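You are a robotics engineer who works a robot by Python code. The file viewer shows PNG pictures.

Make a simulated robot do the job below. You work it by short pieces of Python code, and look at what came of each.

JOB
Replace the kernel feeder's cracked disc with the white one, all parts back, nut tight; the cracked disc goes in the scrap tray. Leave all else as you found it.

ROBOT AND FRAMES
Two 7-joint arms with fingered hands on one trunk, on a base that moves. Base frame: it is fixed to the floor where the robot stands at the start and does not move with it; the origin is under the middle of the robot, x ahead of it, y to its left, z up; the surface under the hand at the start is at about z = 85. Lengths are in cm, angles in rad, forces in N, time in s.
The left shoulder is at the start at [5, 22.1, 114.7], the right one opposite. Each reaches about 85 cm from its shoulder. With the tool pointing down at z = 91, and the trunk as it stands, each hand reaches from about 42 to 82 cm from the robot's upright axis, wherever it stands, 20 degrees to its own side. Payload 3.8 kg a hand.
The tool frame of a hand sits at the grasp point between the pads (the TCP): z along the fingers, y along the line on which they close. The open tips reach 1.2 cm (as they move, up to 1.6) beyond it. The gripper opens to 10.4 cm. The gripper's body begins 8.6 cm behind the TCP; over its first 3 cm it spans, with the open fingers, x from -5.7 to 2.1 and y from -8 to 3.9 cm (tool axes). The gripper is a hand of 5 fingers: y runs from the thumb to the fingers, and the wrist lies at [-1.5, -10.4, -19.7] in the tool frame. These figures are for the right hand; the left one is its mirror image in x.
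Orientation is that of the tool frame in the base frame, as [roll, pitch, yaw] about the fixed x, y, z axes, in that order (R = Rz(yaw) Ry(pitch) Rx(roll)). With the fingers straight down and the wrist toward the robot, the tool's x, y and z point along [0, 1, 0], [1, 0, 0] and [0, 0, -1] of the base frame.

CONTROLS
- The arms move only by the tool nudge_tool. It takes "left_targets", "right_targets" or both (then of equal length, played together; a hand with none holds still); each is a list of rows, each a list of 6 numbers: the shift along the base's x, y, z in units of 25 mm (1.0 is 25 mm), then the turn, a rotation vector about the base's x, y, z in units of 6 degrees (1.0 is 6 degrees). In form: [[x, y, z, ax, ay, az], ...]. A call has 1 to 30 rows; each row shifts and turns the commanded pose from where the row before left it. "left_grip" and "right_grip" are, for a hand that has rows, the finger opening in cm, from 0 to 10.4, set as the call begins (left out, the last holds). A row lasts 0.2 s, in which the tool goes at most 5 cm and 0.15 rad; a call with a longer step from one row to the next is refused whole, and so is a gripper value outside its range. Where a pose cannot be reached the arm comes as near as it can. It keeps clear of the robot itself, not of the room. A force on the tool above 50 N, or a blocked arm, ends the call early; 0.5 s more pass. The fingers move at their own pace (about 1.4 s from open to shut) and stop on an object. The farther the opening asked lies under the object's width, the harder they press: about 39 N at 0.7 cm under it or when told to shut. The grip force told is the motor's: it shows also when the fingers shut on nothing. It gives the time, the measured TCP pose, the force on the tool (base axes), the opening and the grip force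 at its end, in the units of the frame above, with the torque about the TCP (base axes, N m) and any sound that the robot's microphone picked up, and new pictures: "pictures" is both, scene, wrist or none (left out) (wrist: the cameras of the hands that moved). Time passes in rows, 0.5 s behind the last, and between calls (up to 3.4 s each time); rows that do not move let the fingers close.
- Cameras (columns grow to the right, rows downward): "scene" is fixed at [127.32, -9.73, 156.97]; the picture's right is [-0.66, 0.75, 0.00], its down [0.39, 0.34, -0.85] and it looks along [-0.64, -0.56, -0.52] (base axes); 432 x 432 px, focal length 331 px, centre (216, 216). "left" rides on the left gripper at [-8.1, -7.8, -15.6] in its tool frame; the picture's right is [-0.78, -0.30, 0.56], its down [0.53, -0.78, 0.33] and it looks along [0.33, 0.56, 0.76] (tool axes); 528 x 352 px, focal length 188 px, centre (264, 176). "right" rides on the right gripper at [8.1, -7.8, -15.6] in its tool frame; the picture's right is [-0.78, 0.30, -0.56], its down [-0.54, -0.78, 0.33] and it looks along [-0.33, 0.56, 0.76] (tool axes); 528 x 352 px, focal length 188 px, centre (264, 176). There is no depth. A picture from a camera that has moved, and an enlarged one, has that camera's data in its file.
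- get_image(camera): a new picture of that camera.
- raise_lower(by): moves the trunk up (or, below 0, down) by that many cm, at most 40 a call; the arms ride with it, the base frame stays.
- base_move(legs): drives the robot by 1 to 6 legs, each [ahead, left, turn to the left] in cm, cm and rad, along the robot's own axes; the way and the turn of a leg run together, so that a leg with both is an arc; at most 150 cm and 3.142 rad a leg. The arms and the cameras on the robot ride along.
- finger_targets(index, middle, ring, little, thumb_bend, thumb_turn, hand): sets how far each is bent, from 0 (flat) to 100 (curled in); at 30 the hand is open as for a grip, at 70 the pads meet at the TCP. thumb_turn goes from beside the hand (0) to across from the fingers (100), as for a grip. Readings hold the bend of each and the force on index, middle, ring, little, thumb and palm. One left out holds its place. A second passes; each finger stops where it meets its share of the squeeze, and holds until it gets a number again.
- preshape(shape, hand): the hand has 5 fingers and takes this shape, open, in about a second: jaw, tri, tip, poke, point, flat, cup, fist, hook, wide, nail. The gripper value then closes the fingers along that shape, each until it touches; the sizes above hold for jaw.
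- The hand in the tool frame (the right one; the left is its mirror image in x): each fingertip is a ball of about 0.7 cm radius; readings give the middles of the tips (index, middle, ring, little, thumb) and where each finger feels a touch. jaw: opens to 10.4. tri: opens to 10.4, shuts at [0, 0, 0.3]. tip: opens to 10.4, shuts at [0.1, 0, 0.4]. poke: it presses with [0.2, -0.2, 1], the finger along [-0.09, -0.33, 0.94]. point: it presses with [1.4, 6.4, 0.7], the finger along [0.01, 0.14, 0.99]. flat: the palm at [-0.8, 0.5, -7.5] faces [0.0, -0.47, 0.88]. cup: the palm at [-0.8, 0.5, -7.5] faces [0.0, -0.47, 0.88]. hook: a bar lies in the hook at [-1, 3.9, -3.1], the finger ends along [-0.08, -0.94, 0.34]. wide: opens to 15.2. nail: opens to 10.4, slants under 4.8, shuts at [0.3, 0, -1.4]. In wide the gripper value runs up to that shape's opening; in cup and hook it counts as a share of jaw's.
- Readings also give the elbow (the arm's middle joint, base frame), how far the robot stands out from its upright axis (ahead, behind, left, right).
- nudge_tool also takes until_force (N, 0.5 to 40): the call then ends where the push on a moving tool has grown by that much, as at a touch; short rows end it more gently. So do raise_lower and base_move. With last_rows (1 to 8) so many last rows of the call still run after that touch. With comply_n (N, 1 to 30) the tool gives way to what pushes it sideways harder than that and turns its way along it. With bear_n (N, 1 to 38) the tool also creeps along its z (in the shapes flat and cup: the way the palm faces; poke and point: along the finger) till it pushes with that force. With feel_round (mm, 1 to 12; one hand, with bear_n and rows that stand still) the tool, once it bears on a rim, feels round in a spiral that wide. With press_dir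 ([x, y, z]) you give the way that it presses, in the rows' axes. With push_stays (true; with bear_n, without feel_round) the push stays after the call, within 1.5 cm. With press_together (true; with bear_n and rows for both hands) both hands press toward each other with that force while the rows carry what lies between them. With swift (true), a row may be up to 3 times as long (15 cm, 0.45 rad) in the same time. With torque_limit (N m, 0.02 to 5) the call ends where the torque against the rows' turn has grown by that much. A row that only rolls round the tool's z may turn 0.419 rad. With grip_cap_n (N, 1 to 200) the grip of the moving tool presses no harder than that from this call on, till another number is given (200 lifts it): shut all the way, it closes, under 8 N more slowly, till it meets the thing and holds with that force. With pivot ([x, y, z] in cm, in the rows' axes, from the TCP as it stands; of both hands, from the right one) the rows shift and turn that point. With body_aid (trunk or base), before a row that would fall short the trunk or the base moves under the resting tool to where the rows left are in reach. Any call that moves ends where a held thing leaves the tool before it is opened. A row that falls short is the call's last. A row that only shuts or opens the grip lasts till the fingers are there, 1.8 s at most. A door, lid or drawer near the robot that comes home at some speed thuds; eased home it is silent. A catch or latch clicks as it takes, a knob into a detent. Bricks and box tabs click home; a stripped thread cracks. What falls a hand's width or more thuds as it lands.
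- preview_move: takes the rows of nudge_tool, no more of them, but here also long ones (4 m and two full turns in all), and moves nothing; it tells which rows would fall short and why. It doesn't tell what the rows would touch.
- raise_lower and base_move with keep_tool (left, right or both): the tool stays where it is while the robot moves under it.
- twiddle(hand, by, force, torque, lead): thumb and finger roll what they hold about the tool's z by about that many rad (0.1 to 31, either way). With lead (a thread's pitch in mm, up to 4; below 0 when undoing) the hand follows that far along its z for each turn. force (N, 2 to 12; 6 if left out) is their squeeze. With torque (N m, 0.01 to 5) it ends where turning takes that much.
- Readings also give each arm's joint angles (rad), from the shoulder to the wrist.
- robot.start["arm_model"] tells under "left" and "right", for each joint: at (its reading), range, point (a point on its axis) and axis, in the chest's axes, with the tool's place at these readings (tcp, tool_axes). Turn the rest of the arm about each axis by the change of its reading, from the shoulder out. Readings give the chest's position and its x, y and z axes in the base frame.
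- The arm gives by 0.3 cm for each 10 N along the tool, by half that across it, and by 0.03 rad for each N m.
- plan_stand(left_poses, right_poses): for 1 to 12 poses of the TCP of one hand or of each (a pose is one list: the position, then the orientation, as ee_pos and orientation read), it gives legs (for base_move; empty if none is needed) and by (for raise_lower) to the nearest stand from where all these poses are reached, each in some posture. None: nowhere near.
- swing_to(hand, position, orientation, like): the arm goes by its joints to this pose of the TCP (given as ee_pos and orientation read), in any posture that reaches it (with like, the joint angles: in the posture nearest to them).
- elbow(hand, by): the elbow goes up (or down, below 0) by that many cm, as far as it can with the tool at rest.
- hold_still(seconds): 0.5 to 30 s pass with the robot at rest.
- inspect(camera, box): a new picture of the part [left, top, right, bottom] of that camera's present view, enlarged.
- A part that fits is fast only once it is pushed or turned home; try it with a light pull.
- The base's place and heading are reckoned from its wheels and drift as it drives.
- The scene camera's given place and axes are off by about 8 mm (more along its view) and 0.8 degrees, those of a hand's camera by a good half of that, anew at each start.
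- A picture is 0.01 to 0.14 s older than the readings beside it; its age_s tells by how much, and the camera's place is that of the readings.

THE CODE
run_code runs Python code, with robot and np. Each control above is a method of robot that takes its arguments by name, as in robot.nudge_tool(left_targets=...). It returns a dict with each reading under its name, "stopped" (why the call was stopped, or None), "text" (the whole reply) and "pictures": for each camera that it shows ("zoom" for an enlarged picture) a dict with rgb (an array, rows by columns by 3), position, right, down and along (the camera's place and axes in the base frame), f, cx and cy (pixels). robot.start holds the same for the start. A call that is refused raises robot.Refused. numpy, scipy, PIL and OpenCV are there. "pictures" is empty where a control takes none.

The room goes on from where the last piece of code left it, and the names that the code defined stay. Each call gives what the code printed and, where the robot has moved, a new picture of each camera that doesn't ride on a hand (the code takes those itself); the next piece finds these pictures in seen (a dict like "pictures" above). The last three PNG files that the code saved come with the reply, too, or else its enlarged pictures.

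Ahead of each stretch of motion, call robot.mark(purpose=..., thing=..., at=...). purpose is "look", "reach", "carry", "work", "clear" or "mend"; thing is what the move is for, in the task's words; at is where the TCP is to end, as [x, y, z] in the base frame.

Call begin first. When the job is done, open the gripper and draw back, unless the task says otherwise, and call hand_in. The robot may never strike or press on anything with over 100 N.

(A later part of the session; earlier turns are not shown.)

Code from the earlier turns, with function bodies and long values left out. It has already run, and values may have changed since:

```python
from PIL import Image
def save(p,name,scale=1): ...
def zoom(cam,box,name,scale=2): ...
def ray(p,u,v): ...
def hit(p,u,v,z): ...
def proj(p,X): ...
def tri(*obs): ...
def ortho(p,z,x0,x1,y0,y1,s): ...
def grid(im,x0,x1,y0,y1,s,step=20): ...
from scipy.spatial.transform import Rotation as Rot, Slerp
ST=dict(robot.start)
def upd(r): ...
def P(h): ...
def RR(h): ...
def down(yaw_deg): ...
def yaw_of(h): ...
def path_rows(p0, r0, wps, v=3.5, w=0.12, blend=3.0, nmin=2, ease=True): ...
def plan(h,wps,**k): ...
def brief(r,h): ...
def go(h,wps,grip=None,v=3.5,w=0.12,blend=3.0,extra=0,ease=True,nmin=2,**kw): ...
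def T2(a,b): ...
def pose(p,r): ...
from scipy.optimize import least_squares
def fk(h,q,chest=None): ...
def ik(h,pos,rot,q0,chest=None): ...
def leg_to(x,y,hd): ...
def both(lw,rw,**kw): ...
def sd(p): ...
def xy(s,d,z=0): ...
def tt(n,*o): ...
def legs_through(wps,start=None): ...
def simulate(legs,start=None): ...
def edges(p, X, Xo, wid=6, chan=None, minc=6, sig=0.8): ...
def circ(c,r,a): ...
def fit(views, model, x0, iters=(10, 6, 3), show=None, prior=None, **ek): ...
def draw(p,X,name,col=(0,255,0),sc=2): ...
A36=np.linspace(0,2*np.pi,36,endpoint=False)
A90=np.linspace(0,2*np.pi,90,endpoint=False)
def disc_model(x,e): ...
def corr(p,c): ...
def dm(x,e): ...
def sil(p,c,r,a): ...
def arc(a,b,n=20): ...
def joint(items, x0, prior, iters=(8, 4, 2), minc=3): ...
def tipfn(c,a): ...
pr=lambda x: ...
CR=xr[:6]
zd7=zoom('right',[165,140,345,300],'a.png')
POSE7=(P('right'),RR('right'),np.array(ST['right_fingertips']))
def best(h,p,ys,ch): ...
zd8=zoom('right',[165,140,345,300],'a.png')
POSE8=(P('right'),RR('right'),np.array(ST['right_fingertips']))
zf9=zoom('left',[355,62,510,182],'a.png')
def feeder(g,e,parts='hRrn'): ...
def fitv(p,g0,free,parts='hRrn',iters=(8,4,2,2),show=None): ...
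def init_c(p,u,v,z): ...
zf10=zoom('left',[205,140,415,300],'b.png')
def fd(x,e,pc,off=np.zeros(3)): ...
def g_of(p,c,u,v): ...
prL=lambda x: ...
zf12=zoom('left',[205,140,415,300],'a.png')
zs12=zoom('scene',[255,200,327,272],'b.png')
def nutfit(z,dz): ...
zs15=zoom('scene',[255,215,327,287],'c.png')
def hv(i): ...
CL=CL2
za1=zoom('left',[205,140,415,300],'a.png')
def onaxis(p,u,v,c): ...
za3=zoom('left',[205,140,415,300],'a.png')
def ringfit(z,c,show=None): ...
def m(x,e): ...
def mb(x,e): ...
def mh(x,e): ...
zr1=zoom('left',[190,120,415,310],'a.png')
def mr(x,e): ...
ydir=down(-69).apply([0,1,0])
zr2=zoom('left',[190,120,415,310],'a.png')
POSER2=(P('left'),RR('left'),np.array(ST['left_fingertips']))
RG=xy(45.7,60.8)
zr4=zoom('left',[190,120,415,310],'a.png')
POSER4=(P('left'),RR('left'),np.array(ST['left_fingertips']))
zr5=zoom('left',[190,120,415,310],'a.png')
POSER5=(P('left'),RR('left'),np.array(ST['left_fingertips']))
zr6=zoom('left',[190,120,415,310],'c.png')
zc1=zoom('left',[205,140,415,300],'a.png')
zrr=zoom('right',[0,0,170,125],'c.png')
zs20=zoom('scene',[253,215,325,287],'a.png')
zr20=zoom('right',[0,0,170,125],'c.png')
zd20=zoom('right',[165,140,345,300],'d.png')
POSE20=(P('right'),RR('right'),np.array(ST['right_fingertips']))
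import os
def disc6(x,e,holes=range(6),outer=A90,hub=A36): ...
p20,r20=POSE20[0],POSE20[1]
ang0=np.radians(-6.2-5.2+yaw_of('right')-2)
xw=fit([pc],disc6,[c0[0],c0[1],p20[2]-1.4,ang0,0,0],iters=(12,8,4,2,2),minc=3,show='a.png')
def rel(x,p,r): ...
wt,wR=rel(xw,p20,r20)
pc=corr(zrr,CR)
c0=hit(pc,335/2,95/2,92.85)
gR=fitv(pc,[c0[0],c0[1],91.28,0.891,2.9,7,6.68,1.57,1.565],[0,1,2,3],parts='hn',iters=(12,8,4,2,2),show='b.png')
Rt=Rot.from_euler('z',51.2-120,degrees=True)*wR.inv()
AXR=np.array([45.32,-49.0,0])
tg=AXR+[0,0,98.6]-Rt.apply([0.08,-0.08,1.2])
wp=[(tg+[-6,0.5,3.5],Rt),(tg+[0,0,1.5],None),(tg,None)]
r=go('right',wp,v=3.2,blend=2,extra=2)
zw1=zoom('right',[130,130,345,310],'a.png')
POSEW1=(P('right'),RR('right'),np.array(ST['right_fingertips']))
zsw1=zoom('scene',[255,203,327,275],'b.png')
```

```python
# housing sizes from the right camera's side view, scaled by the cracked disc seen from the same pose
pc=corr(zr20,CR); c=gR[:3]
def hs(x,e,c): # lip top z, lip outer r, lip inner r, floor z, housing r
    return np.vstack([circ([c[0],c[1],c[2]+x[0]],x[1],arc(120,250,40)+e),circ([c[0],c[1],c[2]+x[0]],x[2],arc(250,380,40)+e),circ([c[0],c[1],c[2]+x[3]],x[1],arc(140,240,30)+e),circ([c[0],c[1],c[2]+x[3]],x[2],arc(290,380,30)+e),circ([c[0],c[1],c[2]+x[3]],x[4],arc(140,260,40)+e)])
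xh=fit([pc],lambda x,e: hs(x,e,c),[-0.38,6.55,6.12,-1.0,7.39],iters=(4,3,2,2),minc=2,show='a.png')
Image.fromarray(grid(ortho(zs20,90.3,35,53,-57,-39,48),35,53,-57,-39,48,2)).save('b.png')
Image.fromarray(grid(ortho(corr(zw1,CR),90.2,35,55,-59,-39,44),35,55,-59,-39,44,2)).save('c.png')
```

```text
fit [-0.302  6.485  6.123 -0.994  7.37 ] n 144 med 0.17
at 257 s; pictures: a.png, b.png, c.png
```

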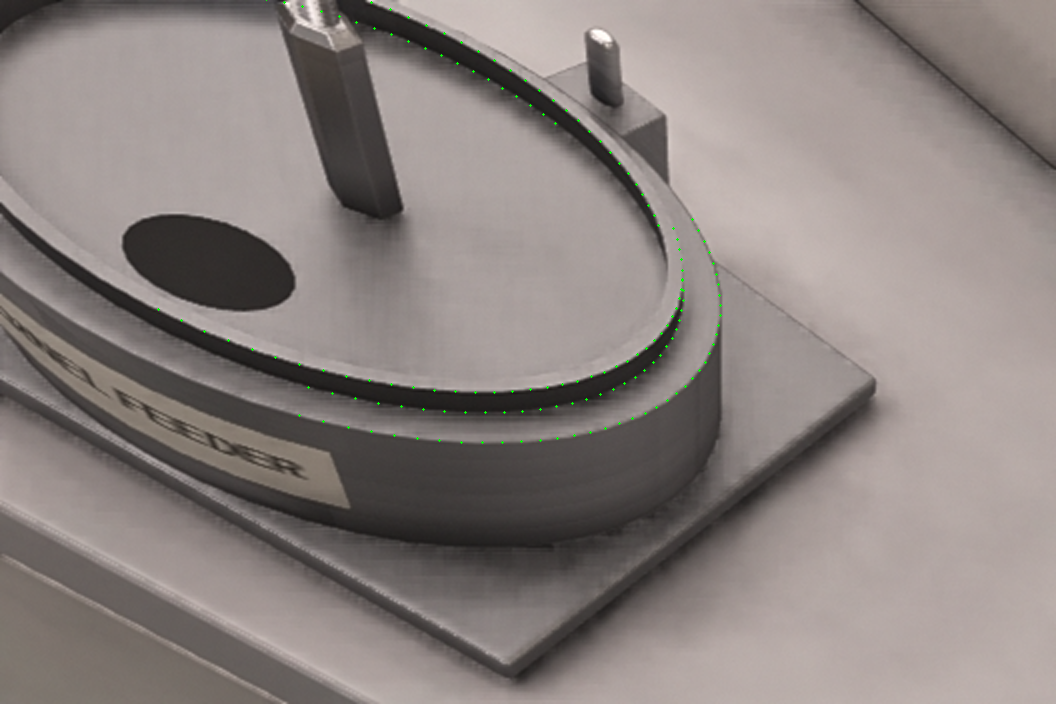

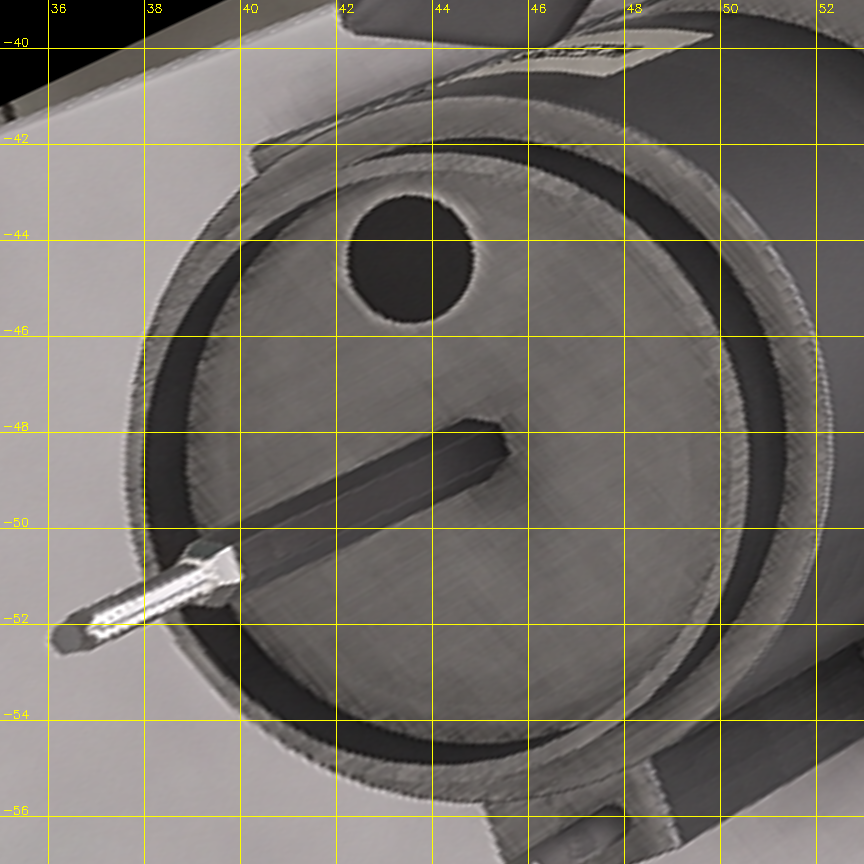

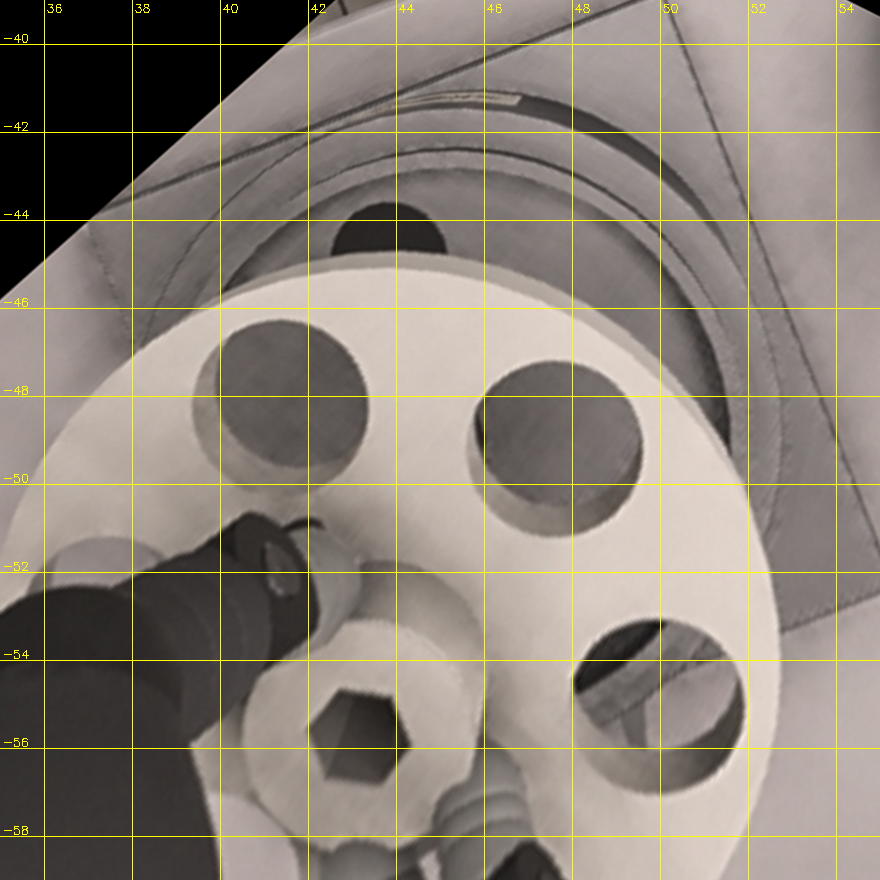

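```python
def hmodel(specs):
    def m(x,e): return np.vstack([circ([x[0],x[1],x[2]+dz],r_,arc(a,b,n)+e) for dz,r_,a,b,n in specs])
    return m
hS=hmodel([(0.69,6.485,-60,110,50),(0,6.485,-40,90,40),(0.69,6.123,130,290,50),(0,6.123,140,280,40),(0,7.37,-50,100,40)])
xS=fit([zs20],hS,[44.95,-48.35,90.3],iters=(5,3,2,2),minc=2,show='a.png')
pcR=corr(zw1,CR)
hR=lambda x,e: np.vstack([hmodel([(0.69,6.123,20,140,50),(0,7.37,15,150,50),(0.69,6.485,0,30,10)])(x,e),circ([x[0]+4.2*np.cos(np.radians(111.2)),x[1]+4.2*np.sin(np.radians(111.2)),x[2]],1.335,arc(10,170,24)+e)])
xR=fit([pcR],hR,[45.35,-48.8,90.2],iters=(5,3,2,2),minc=1.5,show='b.png')
def shifted(p,d): q=dict(p); q['position']=np.array(p['position'])+d; return q
H0=xR.copy()
SD=H0-xS
vS=shifted(zsw1,SD)
Rw=POSEW1[1]*wR; x0=np.r_[POSEW1[0]+POSEW1[1].apply(wt),Rw.as_euler('zxy')]
xa=fit([pcR],disc6,x0,iters=(8,4,2,2),minc=3)
xb=fit([vS],disc6,xa,iters=(10,6,3,2),minc=2,show='c.png')
xc=fit([pcR,vS],disc6,xa,iters=(8,4,2,2),minc=2)
for x_ in (xa,xb,xc): print('offset',(x_[:3]-H0).round(2),'ang %.1f'%(np.degrees(x_[3])%60),'axis',Rot.from_euler('zxy',x_[3:]).apply([0,0,1]).round(3))
```

```text
fit [ 44.73  -48.441  90.118] n 217 med 0.36
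fit [ 45.377 -48.812  90.222] n 132 med 0.31
fit [ 4.5394e+01 -4.8894e+01  9.8694e+01 -1.1940e+00  7.0000e-03 -3.0000e-03] n 250 med 0.2
fit [ 4.5267e+01 -4.8889e+01  9.8570e+01 -1.2150e+00 -4.0000e-03 -8.0000e-03] n 299 med 0.15
fit [ 4.5369e+01 -4.8903e+01  9.8643e+01 -1.1980e+00 -9.0000e-03 -8.0000e-03] n 537 med 0.46
offset [ 0.02 -0.08  8.47] ang 51.6 axis [-0.003 -0.007  1.   ]
offset [-0.11 -0.08  8.35] ang 50.4 axis [-0.008  0.004  1.   ]
offset [-0.01 -0.09  8.42] ang 51.4 axis [-0.008  0.009  1.   ]
at 257 s; pictures: a.png, b.png, c.png
```

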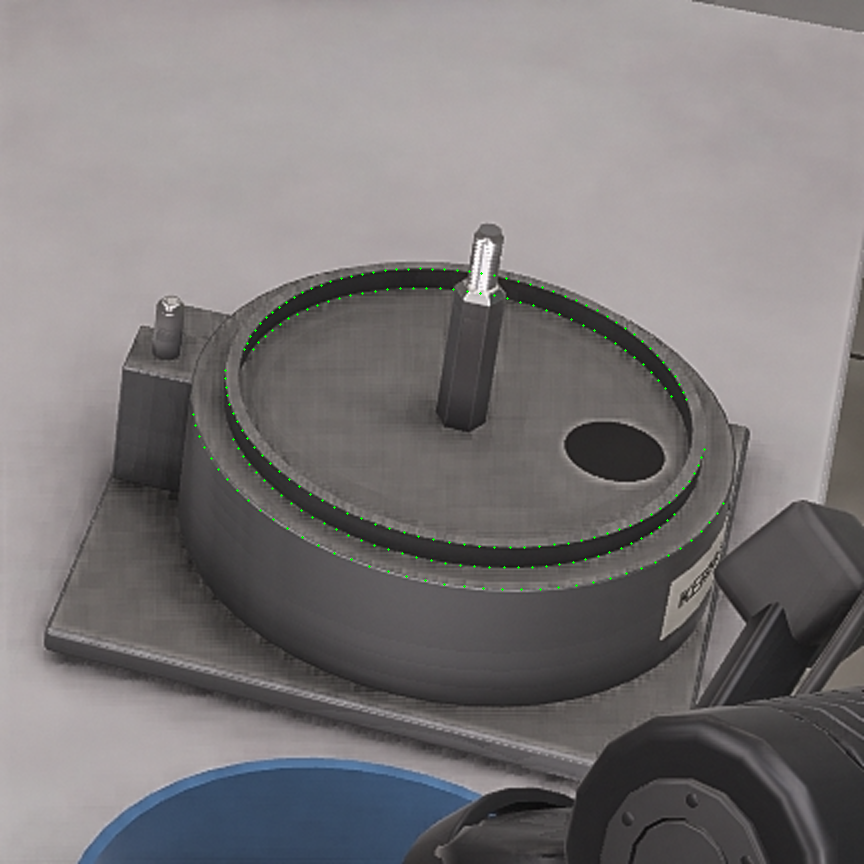

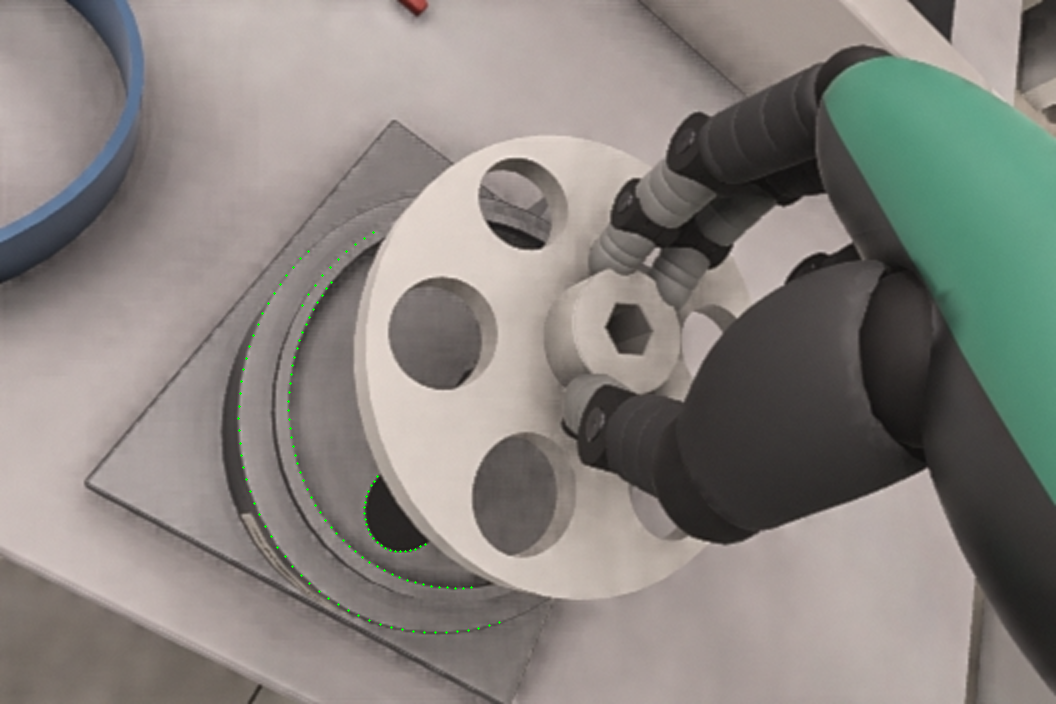

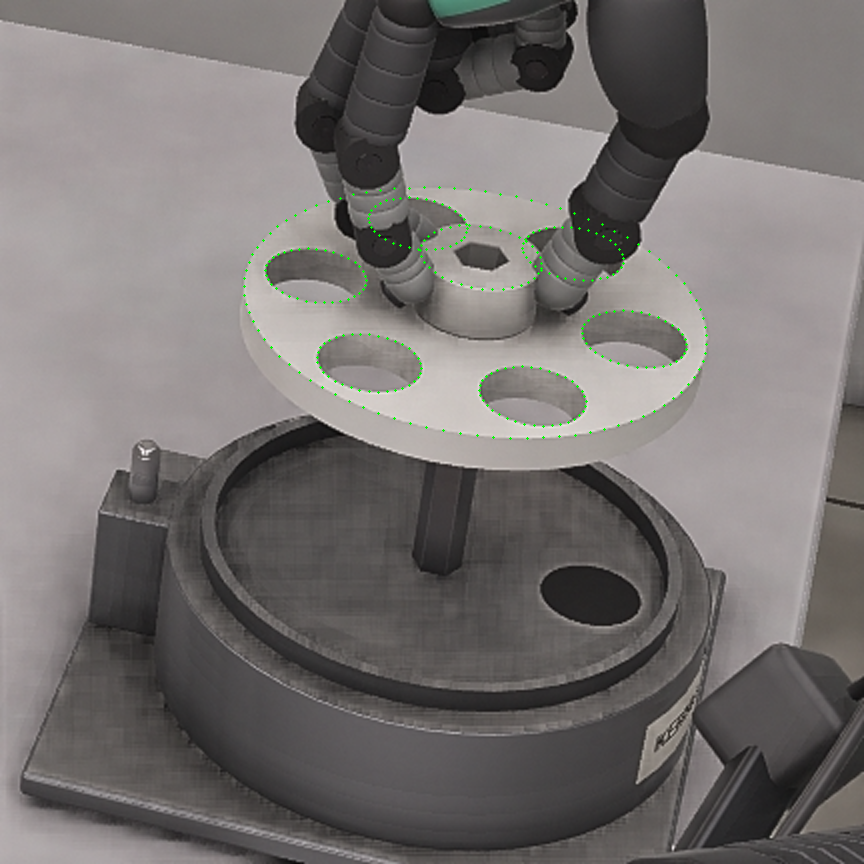

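```python
rows=[[0,0.07/2.5,-0.16,0,0,0]]+[[0,0,-0.2,0,0,0]]*13+[[0,0,-0.1,0,0,0]]*4
print(sum(r_[2] for r_ in rows)*2.5,robot.preview_move(right_targets=rows)['text'][:100])
robot.mark(purpose='carry',thing='white disc',at=[45.25,-49.1,92.45])
r=upd(robot.nudge_tool(right_targets=rows,until_force=6)); brief(r,'right'); print(r['right_joint angles'])
zw2=zoom('right',[130,130,345,310],'a.png'); POSEW2=(P('right'),RR('right'),np.array(ST['right_fingertips']))
zsw2=zoom('scene',[255,210,327,282],'b.png')
```

```text
-7.9 every row is in reach
right fingertips at the last pose, as now bent (base frame): [[46.9, -50.2, 91
t 261.8 stopped stopped in row 18 (right hand): the force on the tool changed by as much as was asked; the commanded pose now lies on the row's line, as far along as the tool got | pos [45.29, -49.15, 92.42] yaw -62.6 z-axis [ 0.022 -0.013 -1.   ] F [-0.3, -0.1, 1.4] T [-0.01, -0.02, -0.02] w 2.13 gf 22.0 ff [13.7, 9.8, 0.0, 0.0, 20.4, 0.0]
[-0.944, 2.559, 0.923, 1.881, 1.138, -0.846, 1.403]
at 262 s; pictures: scene, a.png, b.png
```

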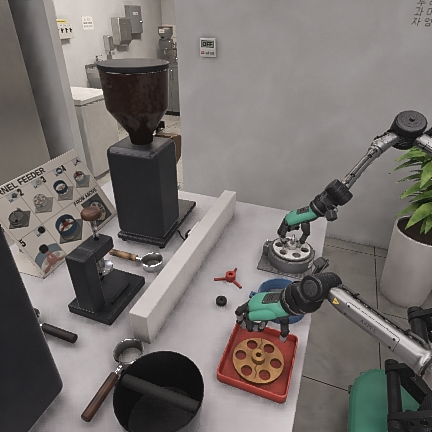

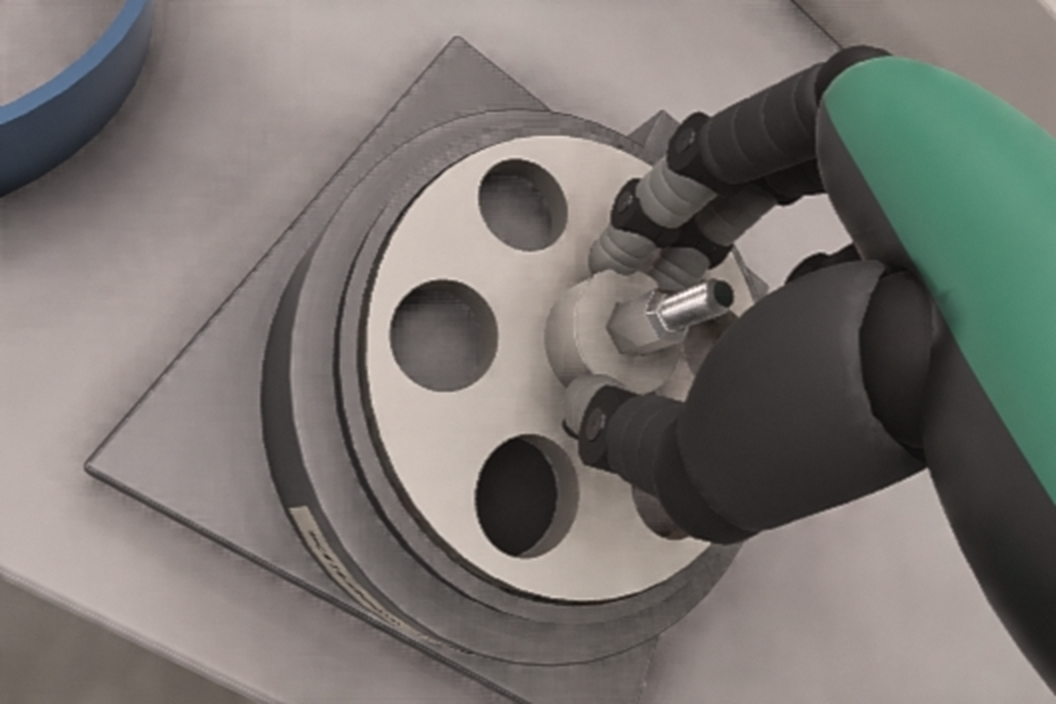

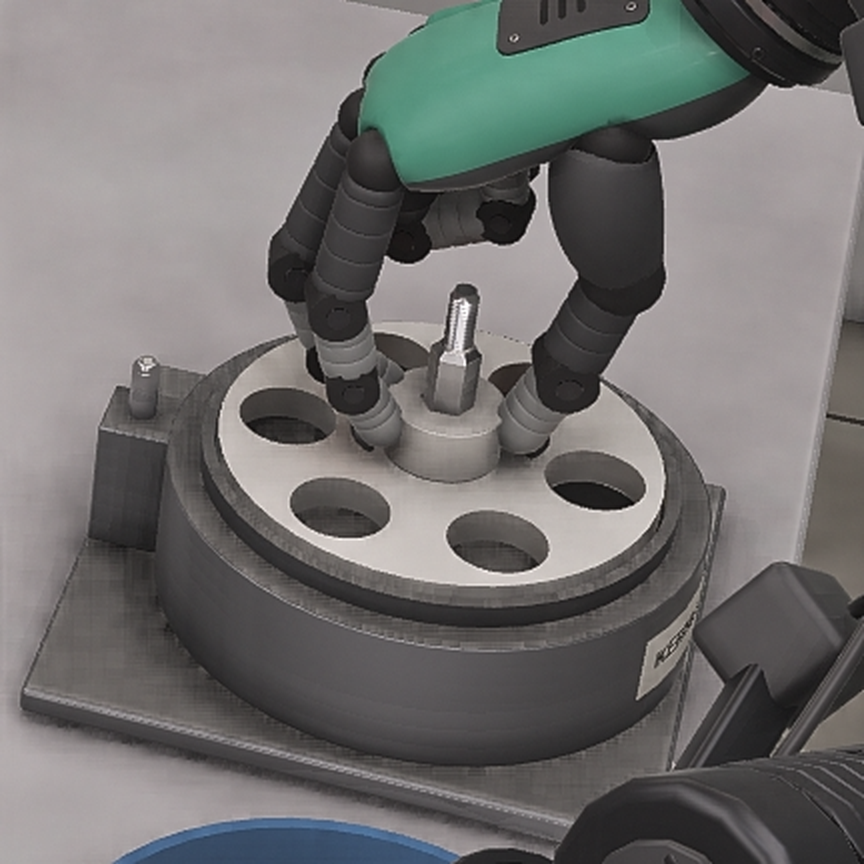

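```python
x_=fit([shifted(zsw2,SD)],disc6,np.r_[H0+[0,0,1],np.radians(-68.8),0,0],iters=(6,4,2,2),minc=2); print((x_[:3]-H0).round(2),np.degrees(x_[3])%60)
zs_ref=zs12
g=fitv(shifted(zs15,SD),[H0[0],H0[1],H0[2]+1,0.89,2.9,7,6.68,3.8,1.57],[0,1,2,3],parts='hn',iters=(4,3,2)); print('cracked disc was',(g[:3]-H0).round(2))
def ring6(x,e):
    return x[:3]+Rot.from_euler('xy',x[3:5]).apply(np.vstack([circ([0,0,0],7.0,A90+e),circ([0,0,0],6.642,A90+e)]))
pc=corr(zr6,CL)
xg=fit([pc],mr,[RG[0],RG[1],89.25],iters=(10,6,3,2),minc=2,show='a.png')
for z_,ps in [(zr2,POSER2),(zr4,POSER4),(zr5,POSER5)]:
    c=ps[0]+ps[1].apply([0,0.4,-0.35])
    x=fit([corr(z_,CL)],ring6,np.r_[c,0,0],iters=(10,6,3,2,2),minc=2); print('ring in tool',ps[1].inv().apply(x[:3]-ps[0]).round(2),ps[1].inv().apply(Rot.from_euler('xy',x[3:5]).apply([0,0,1])).round(3))
pc=corr(zc1,CL)
X=hit(pc,44/2,568/2,xg[2]-3.07); print('tab hole',X,np.hypot(*(X-xg)[:2]),np.degrees(np.arctan2(X[1]-xg[1],X[0]-xg[0])))
pc=corr(zr6,CL); X=hit(pc,503/2,418/2,xg[2]-2.05); print('block corner az',np.degrees(np.arctan2(X[1]-xg[1],X[0]-xg[0])),np.hypot(*(X-xg)[:2]))
```

```text
fit [ 4.5401e+01 -4.8825e+01  9.1245e+01 -1.2040e+00 -6.0000e-03 -5.0000e-03] n 302 med 0.16
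[ 0.02 -0.01  1.02] 51.00919564563988
fit [ 44.953 -49.003  90.901   0.881] n 153 med 0.52
cracked disc was [-0.42 -0.19  0.68]
fit [ 64.265 -40.77   89.166] n 83 med 0.68
fit [ 4.5172e+01 -4.9183e+01  9.4396e+01  1.5000e-02  4.0000e-03] n 110 med 0.25
ring in tool [-0.14  0.55 -0.25] [-0.     0.014 -1.   ]
fit [ 4.5342e+01 -4.9066e+01  9.7314e+01  7.2000e-02  5.2000e-02] n 101 med 0.4
ring in tool [ 0.09  0.4  -0.73] [ 0.024  0.083 -0.996]
fit [ 6.4328e+01 -4.0823e+01  8.9422e+01  1.2000e-02  2.8000e-02] n 141 med 0.15
ring in tool [ 0.31  0.32 -0.29] [ 0.023  0.03  -0.999]
tab hole [ 66.78017248 -48.65154572  86.0955702 ] 8.272866736291913 -72.29935085394133
block corner az 139.87441605900494 3.5013806317113882
at 262 s; pictures: a.png
```

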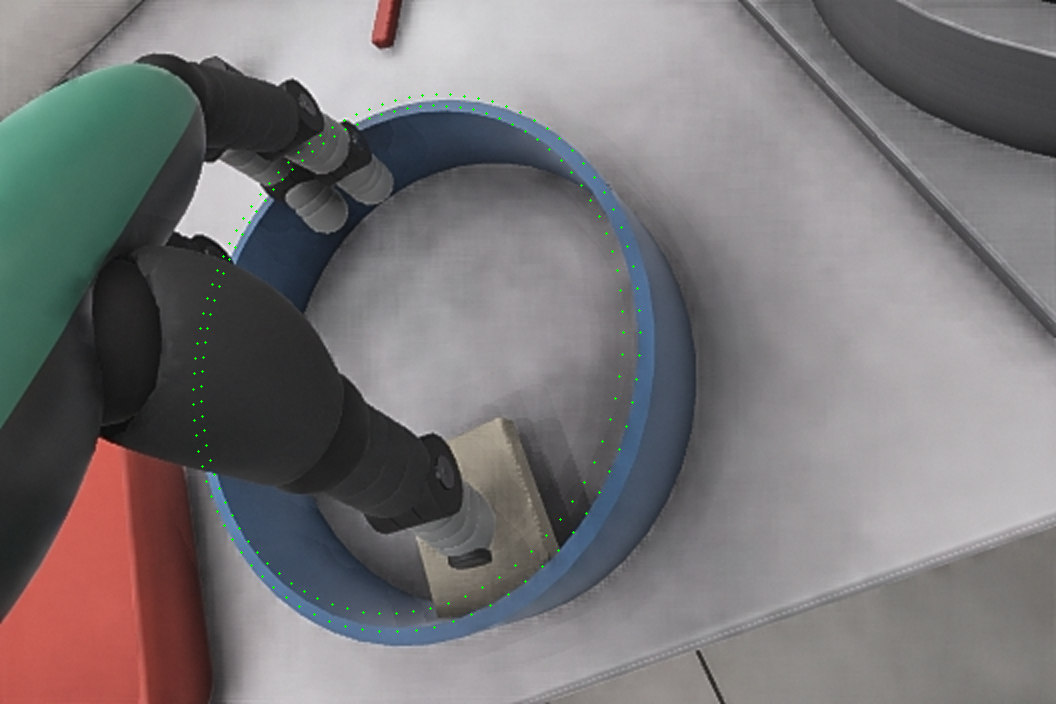

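```python
def byhand(p,pts,model,x0):
    def f(x):
        uv=proj(p,model(x)); return np.array([np.linalg.norm(uv*2-np.array(q),axis=1).min() for q in pts])
    return least_squares(f,x0).x
A720=np.linspace(0,2*np.pi,1440)
pc=corr(zr6,CL)
x0=byhand(pc,[(450,99),(560,132),(654,340),(620,490),(400,644),(290,605),(209,475),(252,226)],lambda x: circ(x,7.0,A720),[64,-40.5,89.2]); print(x0)
xg=fit([pc],mr,x0,iters=(2,2,1.5),minc=2,show='a.png')
pc=corr(zc1,CL); X=hit(pc,44/2,568/2,xg[2]-3.07); print('tab hole',X,np.hypot(*(X-xg)[:2]),np.degrees(np.arctan2(X[1]-xg[1],X[0]-xg[0])))
robot.mark(purpose='clear',thing='white disc',at=[12,-43,105])
p=P('right')
rr=[[0]*6]*3+plan('right',[(p+[0,0,8.5],None),(p+[-10,1.5,12],down(-64)),([14,-44,105],down(-68))],v=3.2,blend=2.5)
n=len(rr)
pl=P('left'); T=np.r_[xg[:2],91.6]-0.35*ydir
lr=plan('left',[(np.r_[pl[:2]*0.3+T[:2]*0.7,93.6],down(-70)),(T,down(-69))],v=2.5,blend=2)
lr=[[0]*6]*(n-len(lr))+lr; print(n,len(lr))
print(robot.preview_move(right_targets=rr,left_targets=lr)['text'][:100])
r=upd(robot.nudge_tool(right_targets=rr,left_targets=lr,right_grip=6.0,left_grip=8.0)); brief(r,'right'); brief(r,'left')
zg1=zoom('left',[190,120,415,310],'b.png'); POSEG1=(P('left'),RR('left'),np.array(ST['left_fingertips']))
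zs21=zoom('scene',[255,210,327,282],'c.png')
```

```text
[ 64.00721192 -40.55892534  89.11008467]
fit [ 64.009 -40.513  89.156] n 140 med 0.14
tab hole [ 66.79218238 -48.65414934  86.08557074] 8.603375440961866 -71.1254816833107
17 17
every row is in reach
left fingertips at the last pose, as now bent (base frame): [[64.6, -45.0, 91.
t 266.9 stopped None | pos [13.98, -43.99, 105.17] yaw -67.8 z-axis [-0.    -0.005 -1.   ] F [0.4, -0.2, -0.1] T [0.02, 0.03, 0.0] w 6.02 gf 0.1 ff [0.0, 0.0, 0.1, 0.0, 0.0, 0.0]
t 266.9 stopped None | pos [63.75, -40.26, 91.59] yaw -69.4 z-axis [-0.004 -0.002 -1.   ] F [0.7, -0.8, 0.2] T [0.02, -0.01, 0.03] w 8.09 gf 0.1 ff [0.0, 0.0, 0.0, 0.0, 0.1, 0.0]
at 267 s; pictures: scene, a.png, b.png, c.png
```

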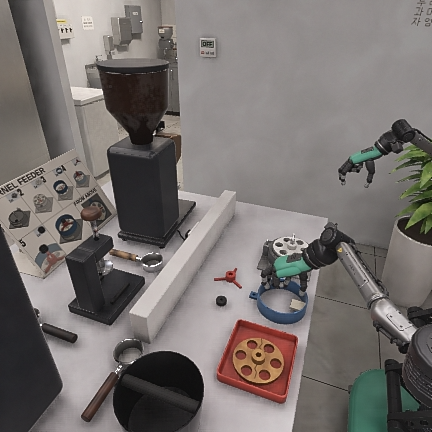

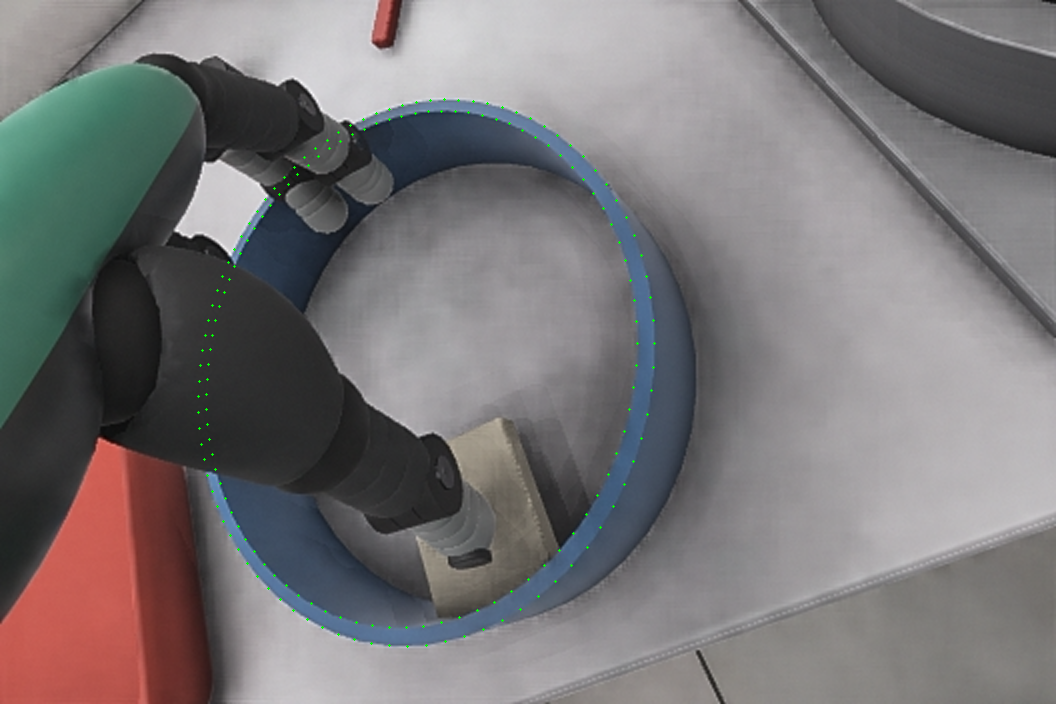

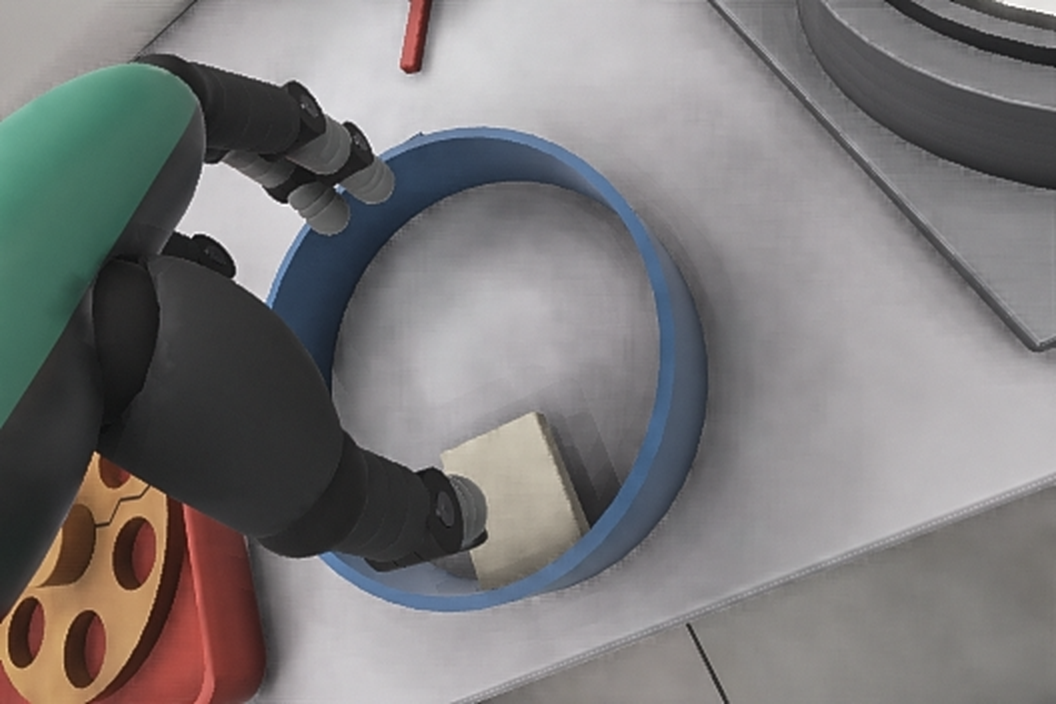

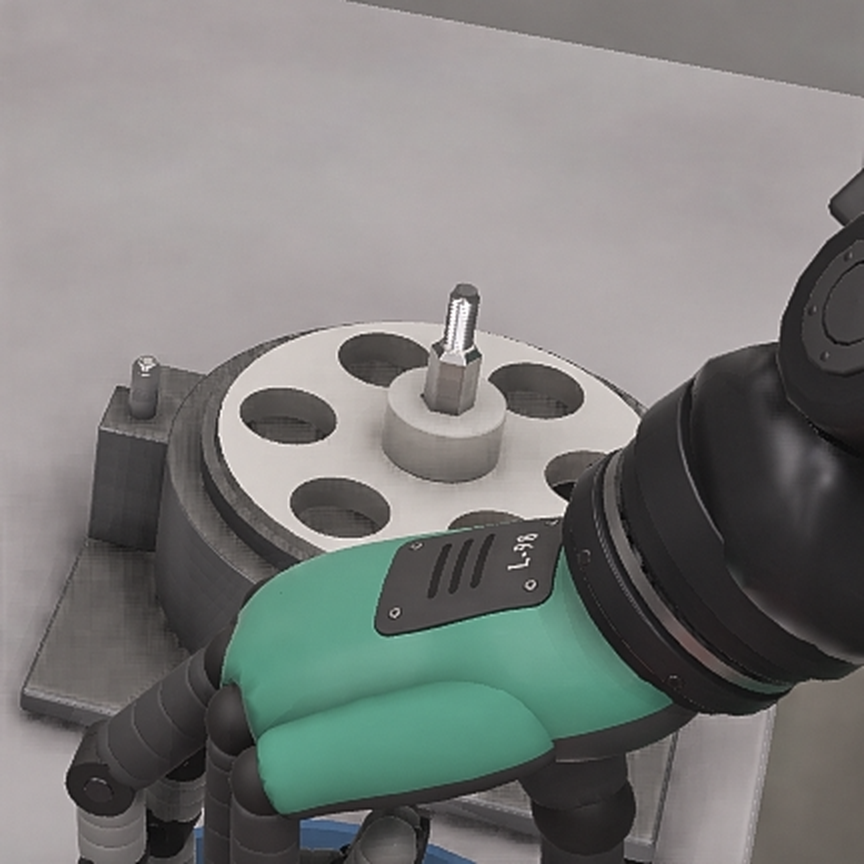

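```python
def seg(a,b,n,e): t=np.linspace(0.08,0.92,n)[:,None]+e*0.3; return np.array(a)*(1-t)+np.array(b)*t
BL=[2.58,1.69,-2.05]
def ringfull(x,e,bl=None):
    a,w,dz=BL if bl is None else bl
    L=np.vstack([circ([0,0,0],7.0,A90+e),circ([0,0,0],6.642,A90+e),seg([-a,-w,dz],[-a,w,dz],16,e),seg([-a,w,dz],[-5.6,w,dz],16,e),seg([-a,-w,dz],[-5.6,-w,dz],16,e)])
    return x[:3]+Rot.from_euler('zxy',x[3:6]).apply(L)
vs=[corr(z_,CL) for z_ in (za3,za1,zf10,zf9,zf12,zr1)]
xb_=fit(vs,lambda x,e: ringfull(np.r_[x[:4],0,0],e,x[4:]),[45.22,-49.1,94.27,np.radians(-68.8),*BL],iters=(3,2,2,1.5),minc=2,show='a.png'); print(np.degrees(xb_[3]))
BL=list(xb_[4:]); RING_ANG=xb_[3]
xg1=fit([corr(zg1,CL)],lambda x,e: ringfull(np.r_[x[:4],0,0],e),[*xg,np.radians(-70)],iters=(3,3,2,1.5),minc=2,show='b.png'); print(np.degrees(xg1[3]))
```

```text
fit [ 45.238 -49.167  94.235  -1.208   2.602   1.666  -1.894] n 922 med 0.44
-69.21654543990182
fit [ 64.065 -40.424  89.228  -1.252] n 177 med 0.24
-71.71923334787317
at 267 s; pictures: a.png, b.png
```

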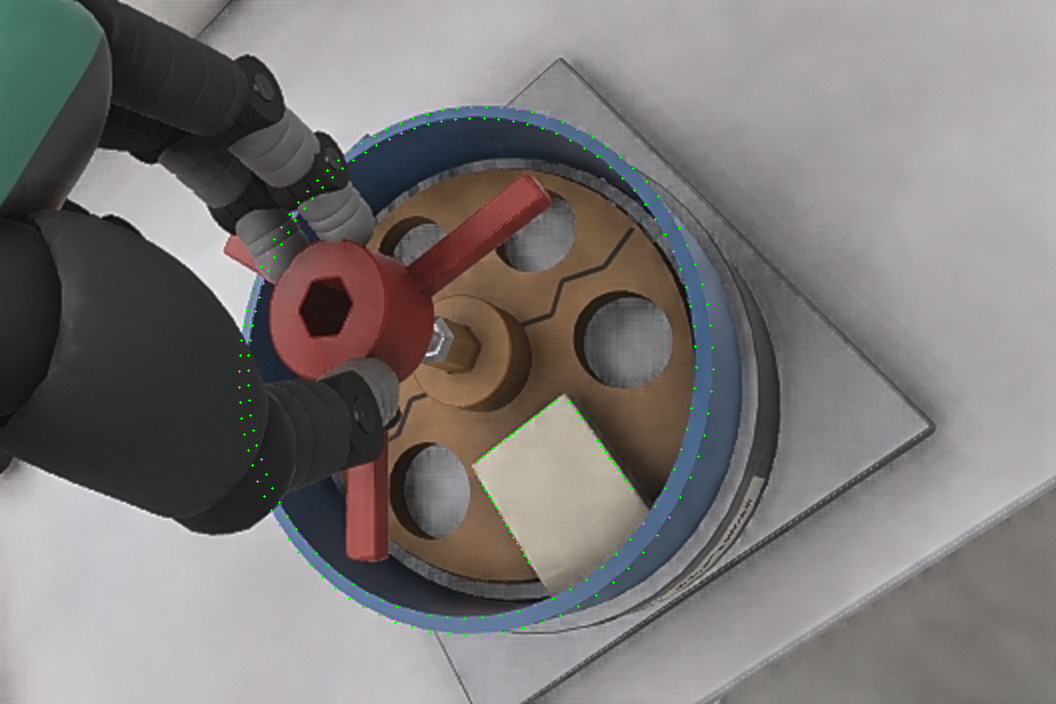

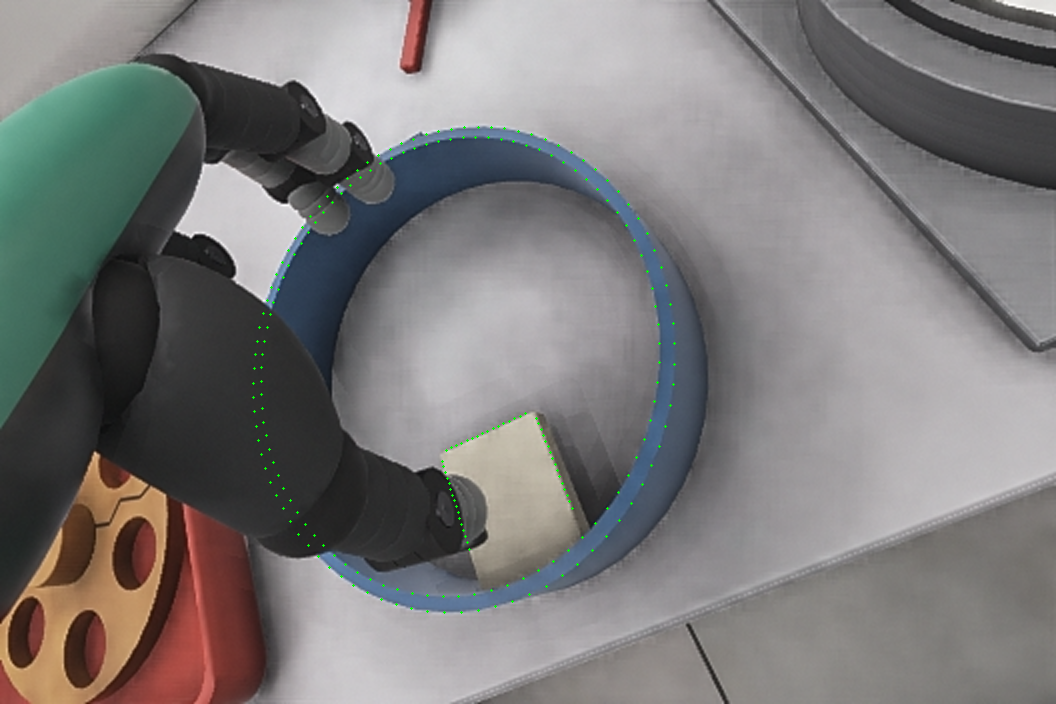

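```python
Rg=down(-71.5); tg=np.array([64.05,-40.46,88.62])-Rg.apply([0.05,0.45,0])
robot.mark(purpose='reach',thing='ring (blue)',at=[float(v) for v in tg])
r=go('left',[(tg,Rg)],v=1.2,until_force=4)
r=upd(robot.finger_targets(hand='left',index=25,middle=28,thumb_bend=29)); brief(r,'left'); print(r['left_fingertips'],r['left_bend'],r.get('left_touch'))
zg2=zoom('left',[190,120,415,310],'a.png'); POSEG2=(P('left'),RR('left'),np.array(ST['left_fingertips']))
z=zoom('scene',[243,255,323,335],'b.png')
```

```text
t 268.4 stopped None | pos [63.95, -39.99, 88.52] yaw -71.3 z-axis [ 0.004  0.002 -1.   ] F [0.8, 0.7, -0.3] T [-0.01, 0.0, 0.01] w 8.09 gf 0.0 ff [0.0, 0.0, 0.0, 0.1, 0.0, 0.0]
t 270.1 stopped None | pos [63.81, -40.23, 88.64] yaw -71.3 z-axis [ 0.004 -0.003 -1.   ] F [0.0, 0.3, 1.2] T [-0.25, -0.12, 0.02] w 10.34 gf 10.3 ff [1.2, 9.6, 0.0, 0.0, 9.8, 0.1]
[[-0.57, 6.07, 0.05], [1.06, 5.86, 0.52], [2.48, -0.71, -5.51], [3.7, -0.8, -6.22], [0.4, -5.73, 0.23]] [30.0, 30.0, 95.0, 96.0, 32.0, 99.0] [[-0.7, 6.73, 0.11], [1.12, 6.8, -0.3], None, None, [0.12, -6.45, 0.75]]
at 270 s; pictures: scene, a.png, b.png
```

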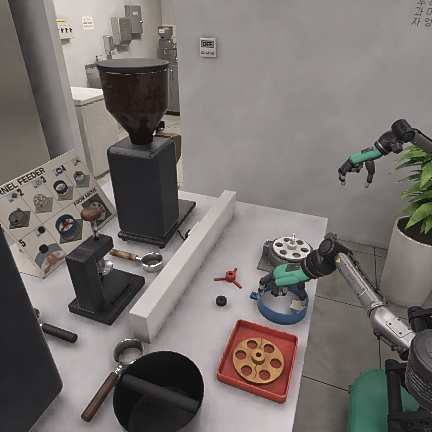

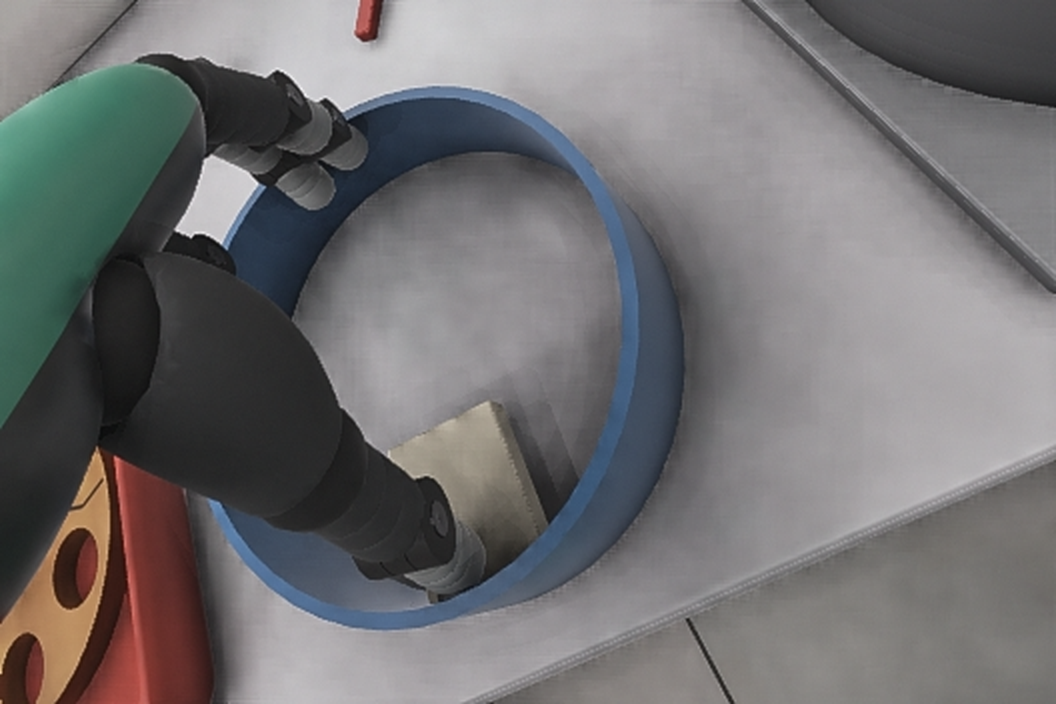

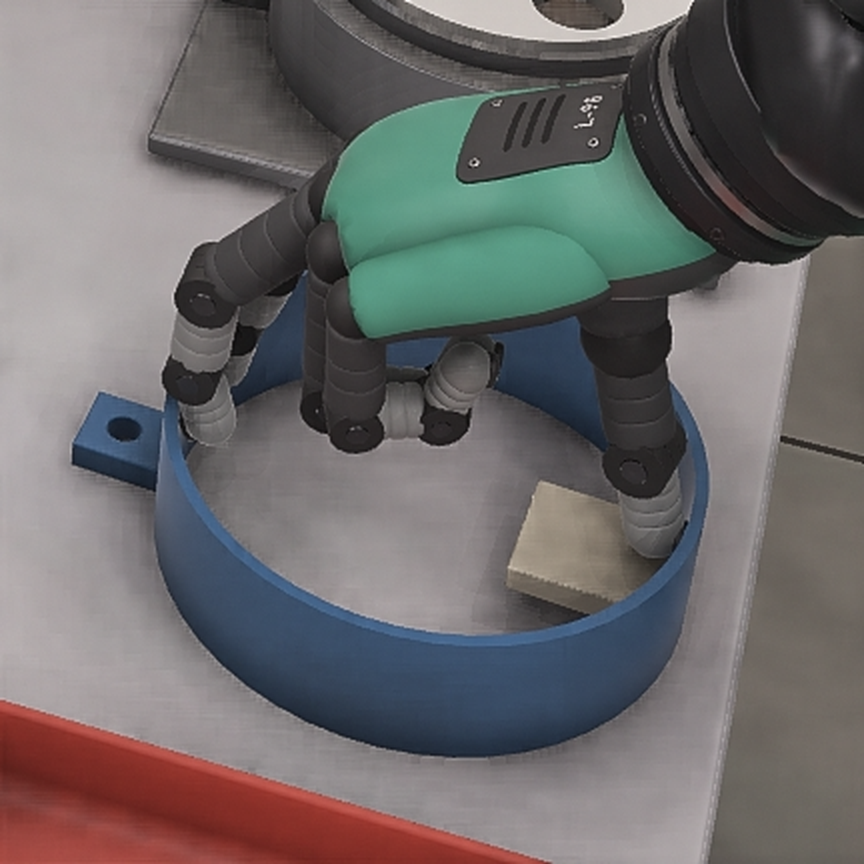

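```python
r=upd(robot.finger_targets(hand='left',index=23)); brief(r,'left')
robot.mark(purpose='carry',thing='ring (blue)',at=[45.1,-48.7,93.8])
r=upd(robot.nudge_tool(left_targets=[[0,0,0.15,0,0,0],[0,0,0.3,0,0,0],[0,0,0.5,0,0,0],[0,0,0.5,0,0,0]])); brief(r,'left'); print(r['left_fingertips'],r['left_bend'],r.get('left_touch'))
zg3=zoom('left',[190,120,415,310],'a.png'); POSEG3=(P('left'),RR('left'),np.array(ST['left_fingertips']))
zsg3=zoom('scene',[243,245,323,325],'b.png')
```

```text
t 271.0 stopped None | pos [63.97, -39.99, 88.61] yaw -71.2 z-axis [ 0.003  0.005 -1.   ] F [0.3, 1.0, 1.4] T [0.14, -0.01, 0.02] w 10.35 gf 14.0 ff [6.4, 7.2, 0.1, 0.0, 13.0, 0.0]
t 272.3 stopped None | pos [63.93, -40.13, 92.18] yaw -71.2 z-axis [ 0.003  0.003 -1.   ] F [0.1, 0.1, -1.6] T [-0.03, 0.02, -0.02] w 10.39 gf 11.2 ff [5.9, 5.4, 0.1, 0.0, 11.4, 0.0]
[[-0.86, 6.31, -0.16], [0.95, 6.3, 0.14], [2.48, -0.71, -5.51], [3.7, -0.8, -6.22], [0.42, -5.48, 0.33]] [29.0, 28.0, 95.0, 96.0, 32.0, 99.0] [[-0.8, 6.96, -0.06], [1.25, 7.01, 0.08], None, None, [0.06, -6.36, 0.83]]
at 272 s; pictures: scene, a.png, b.png
```

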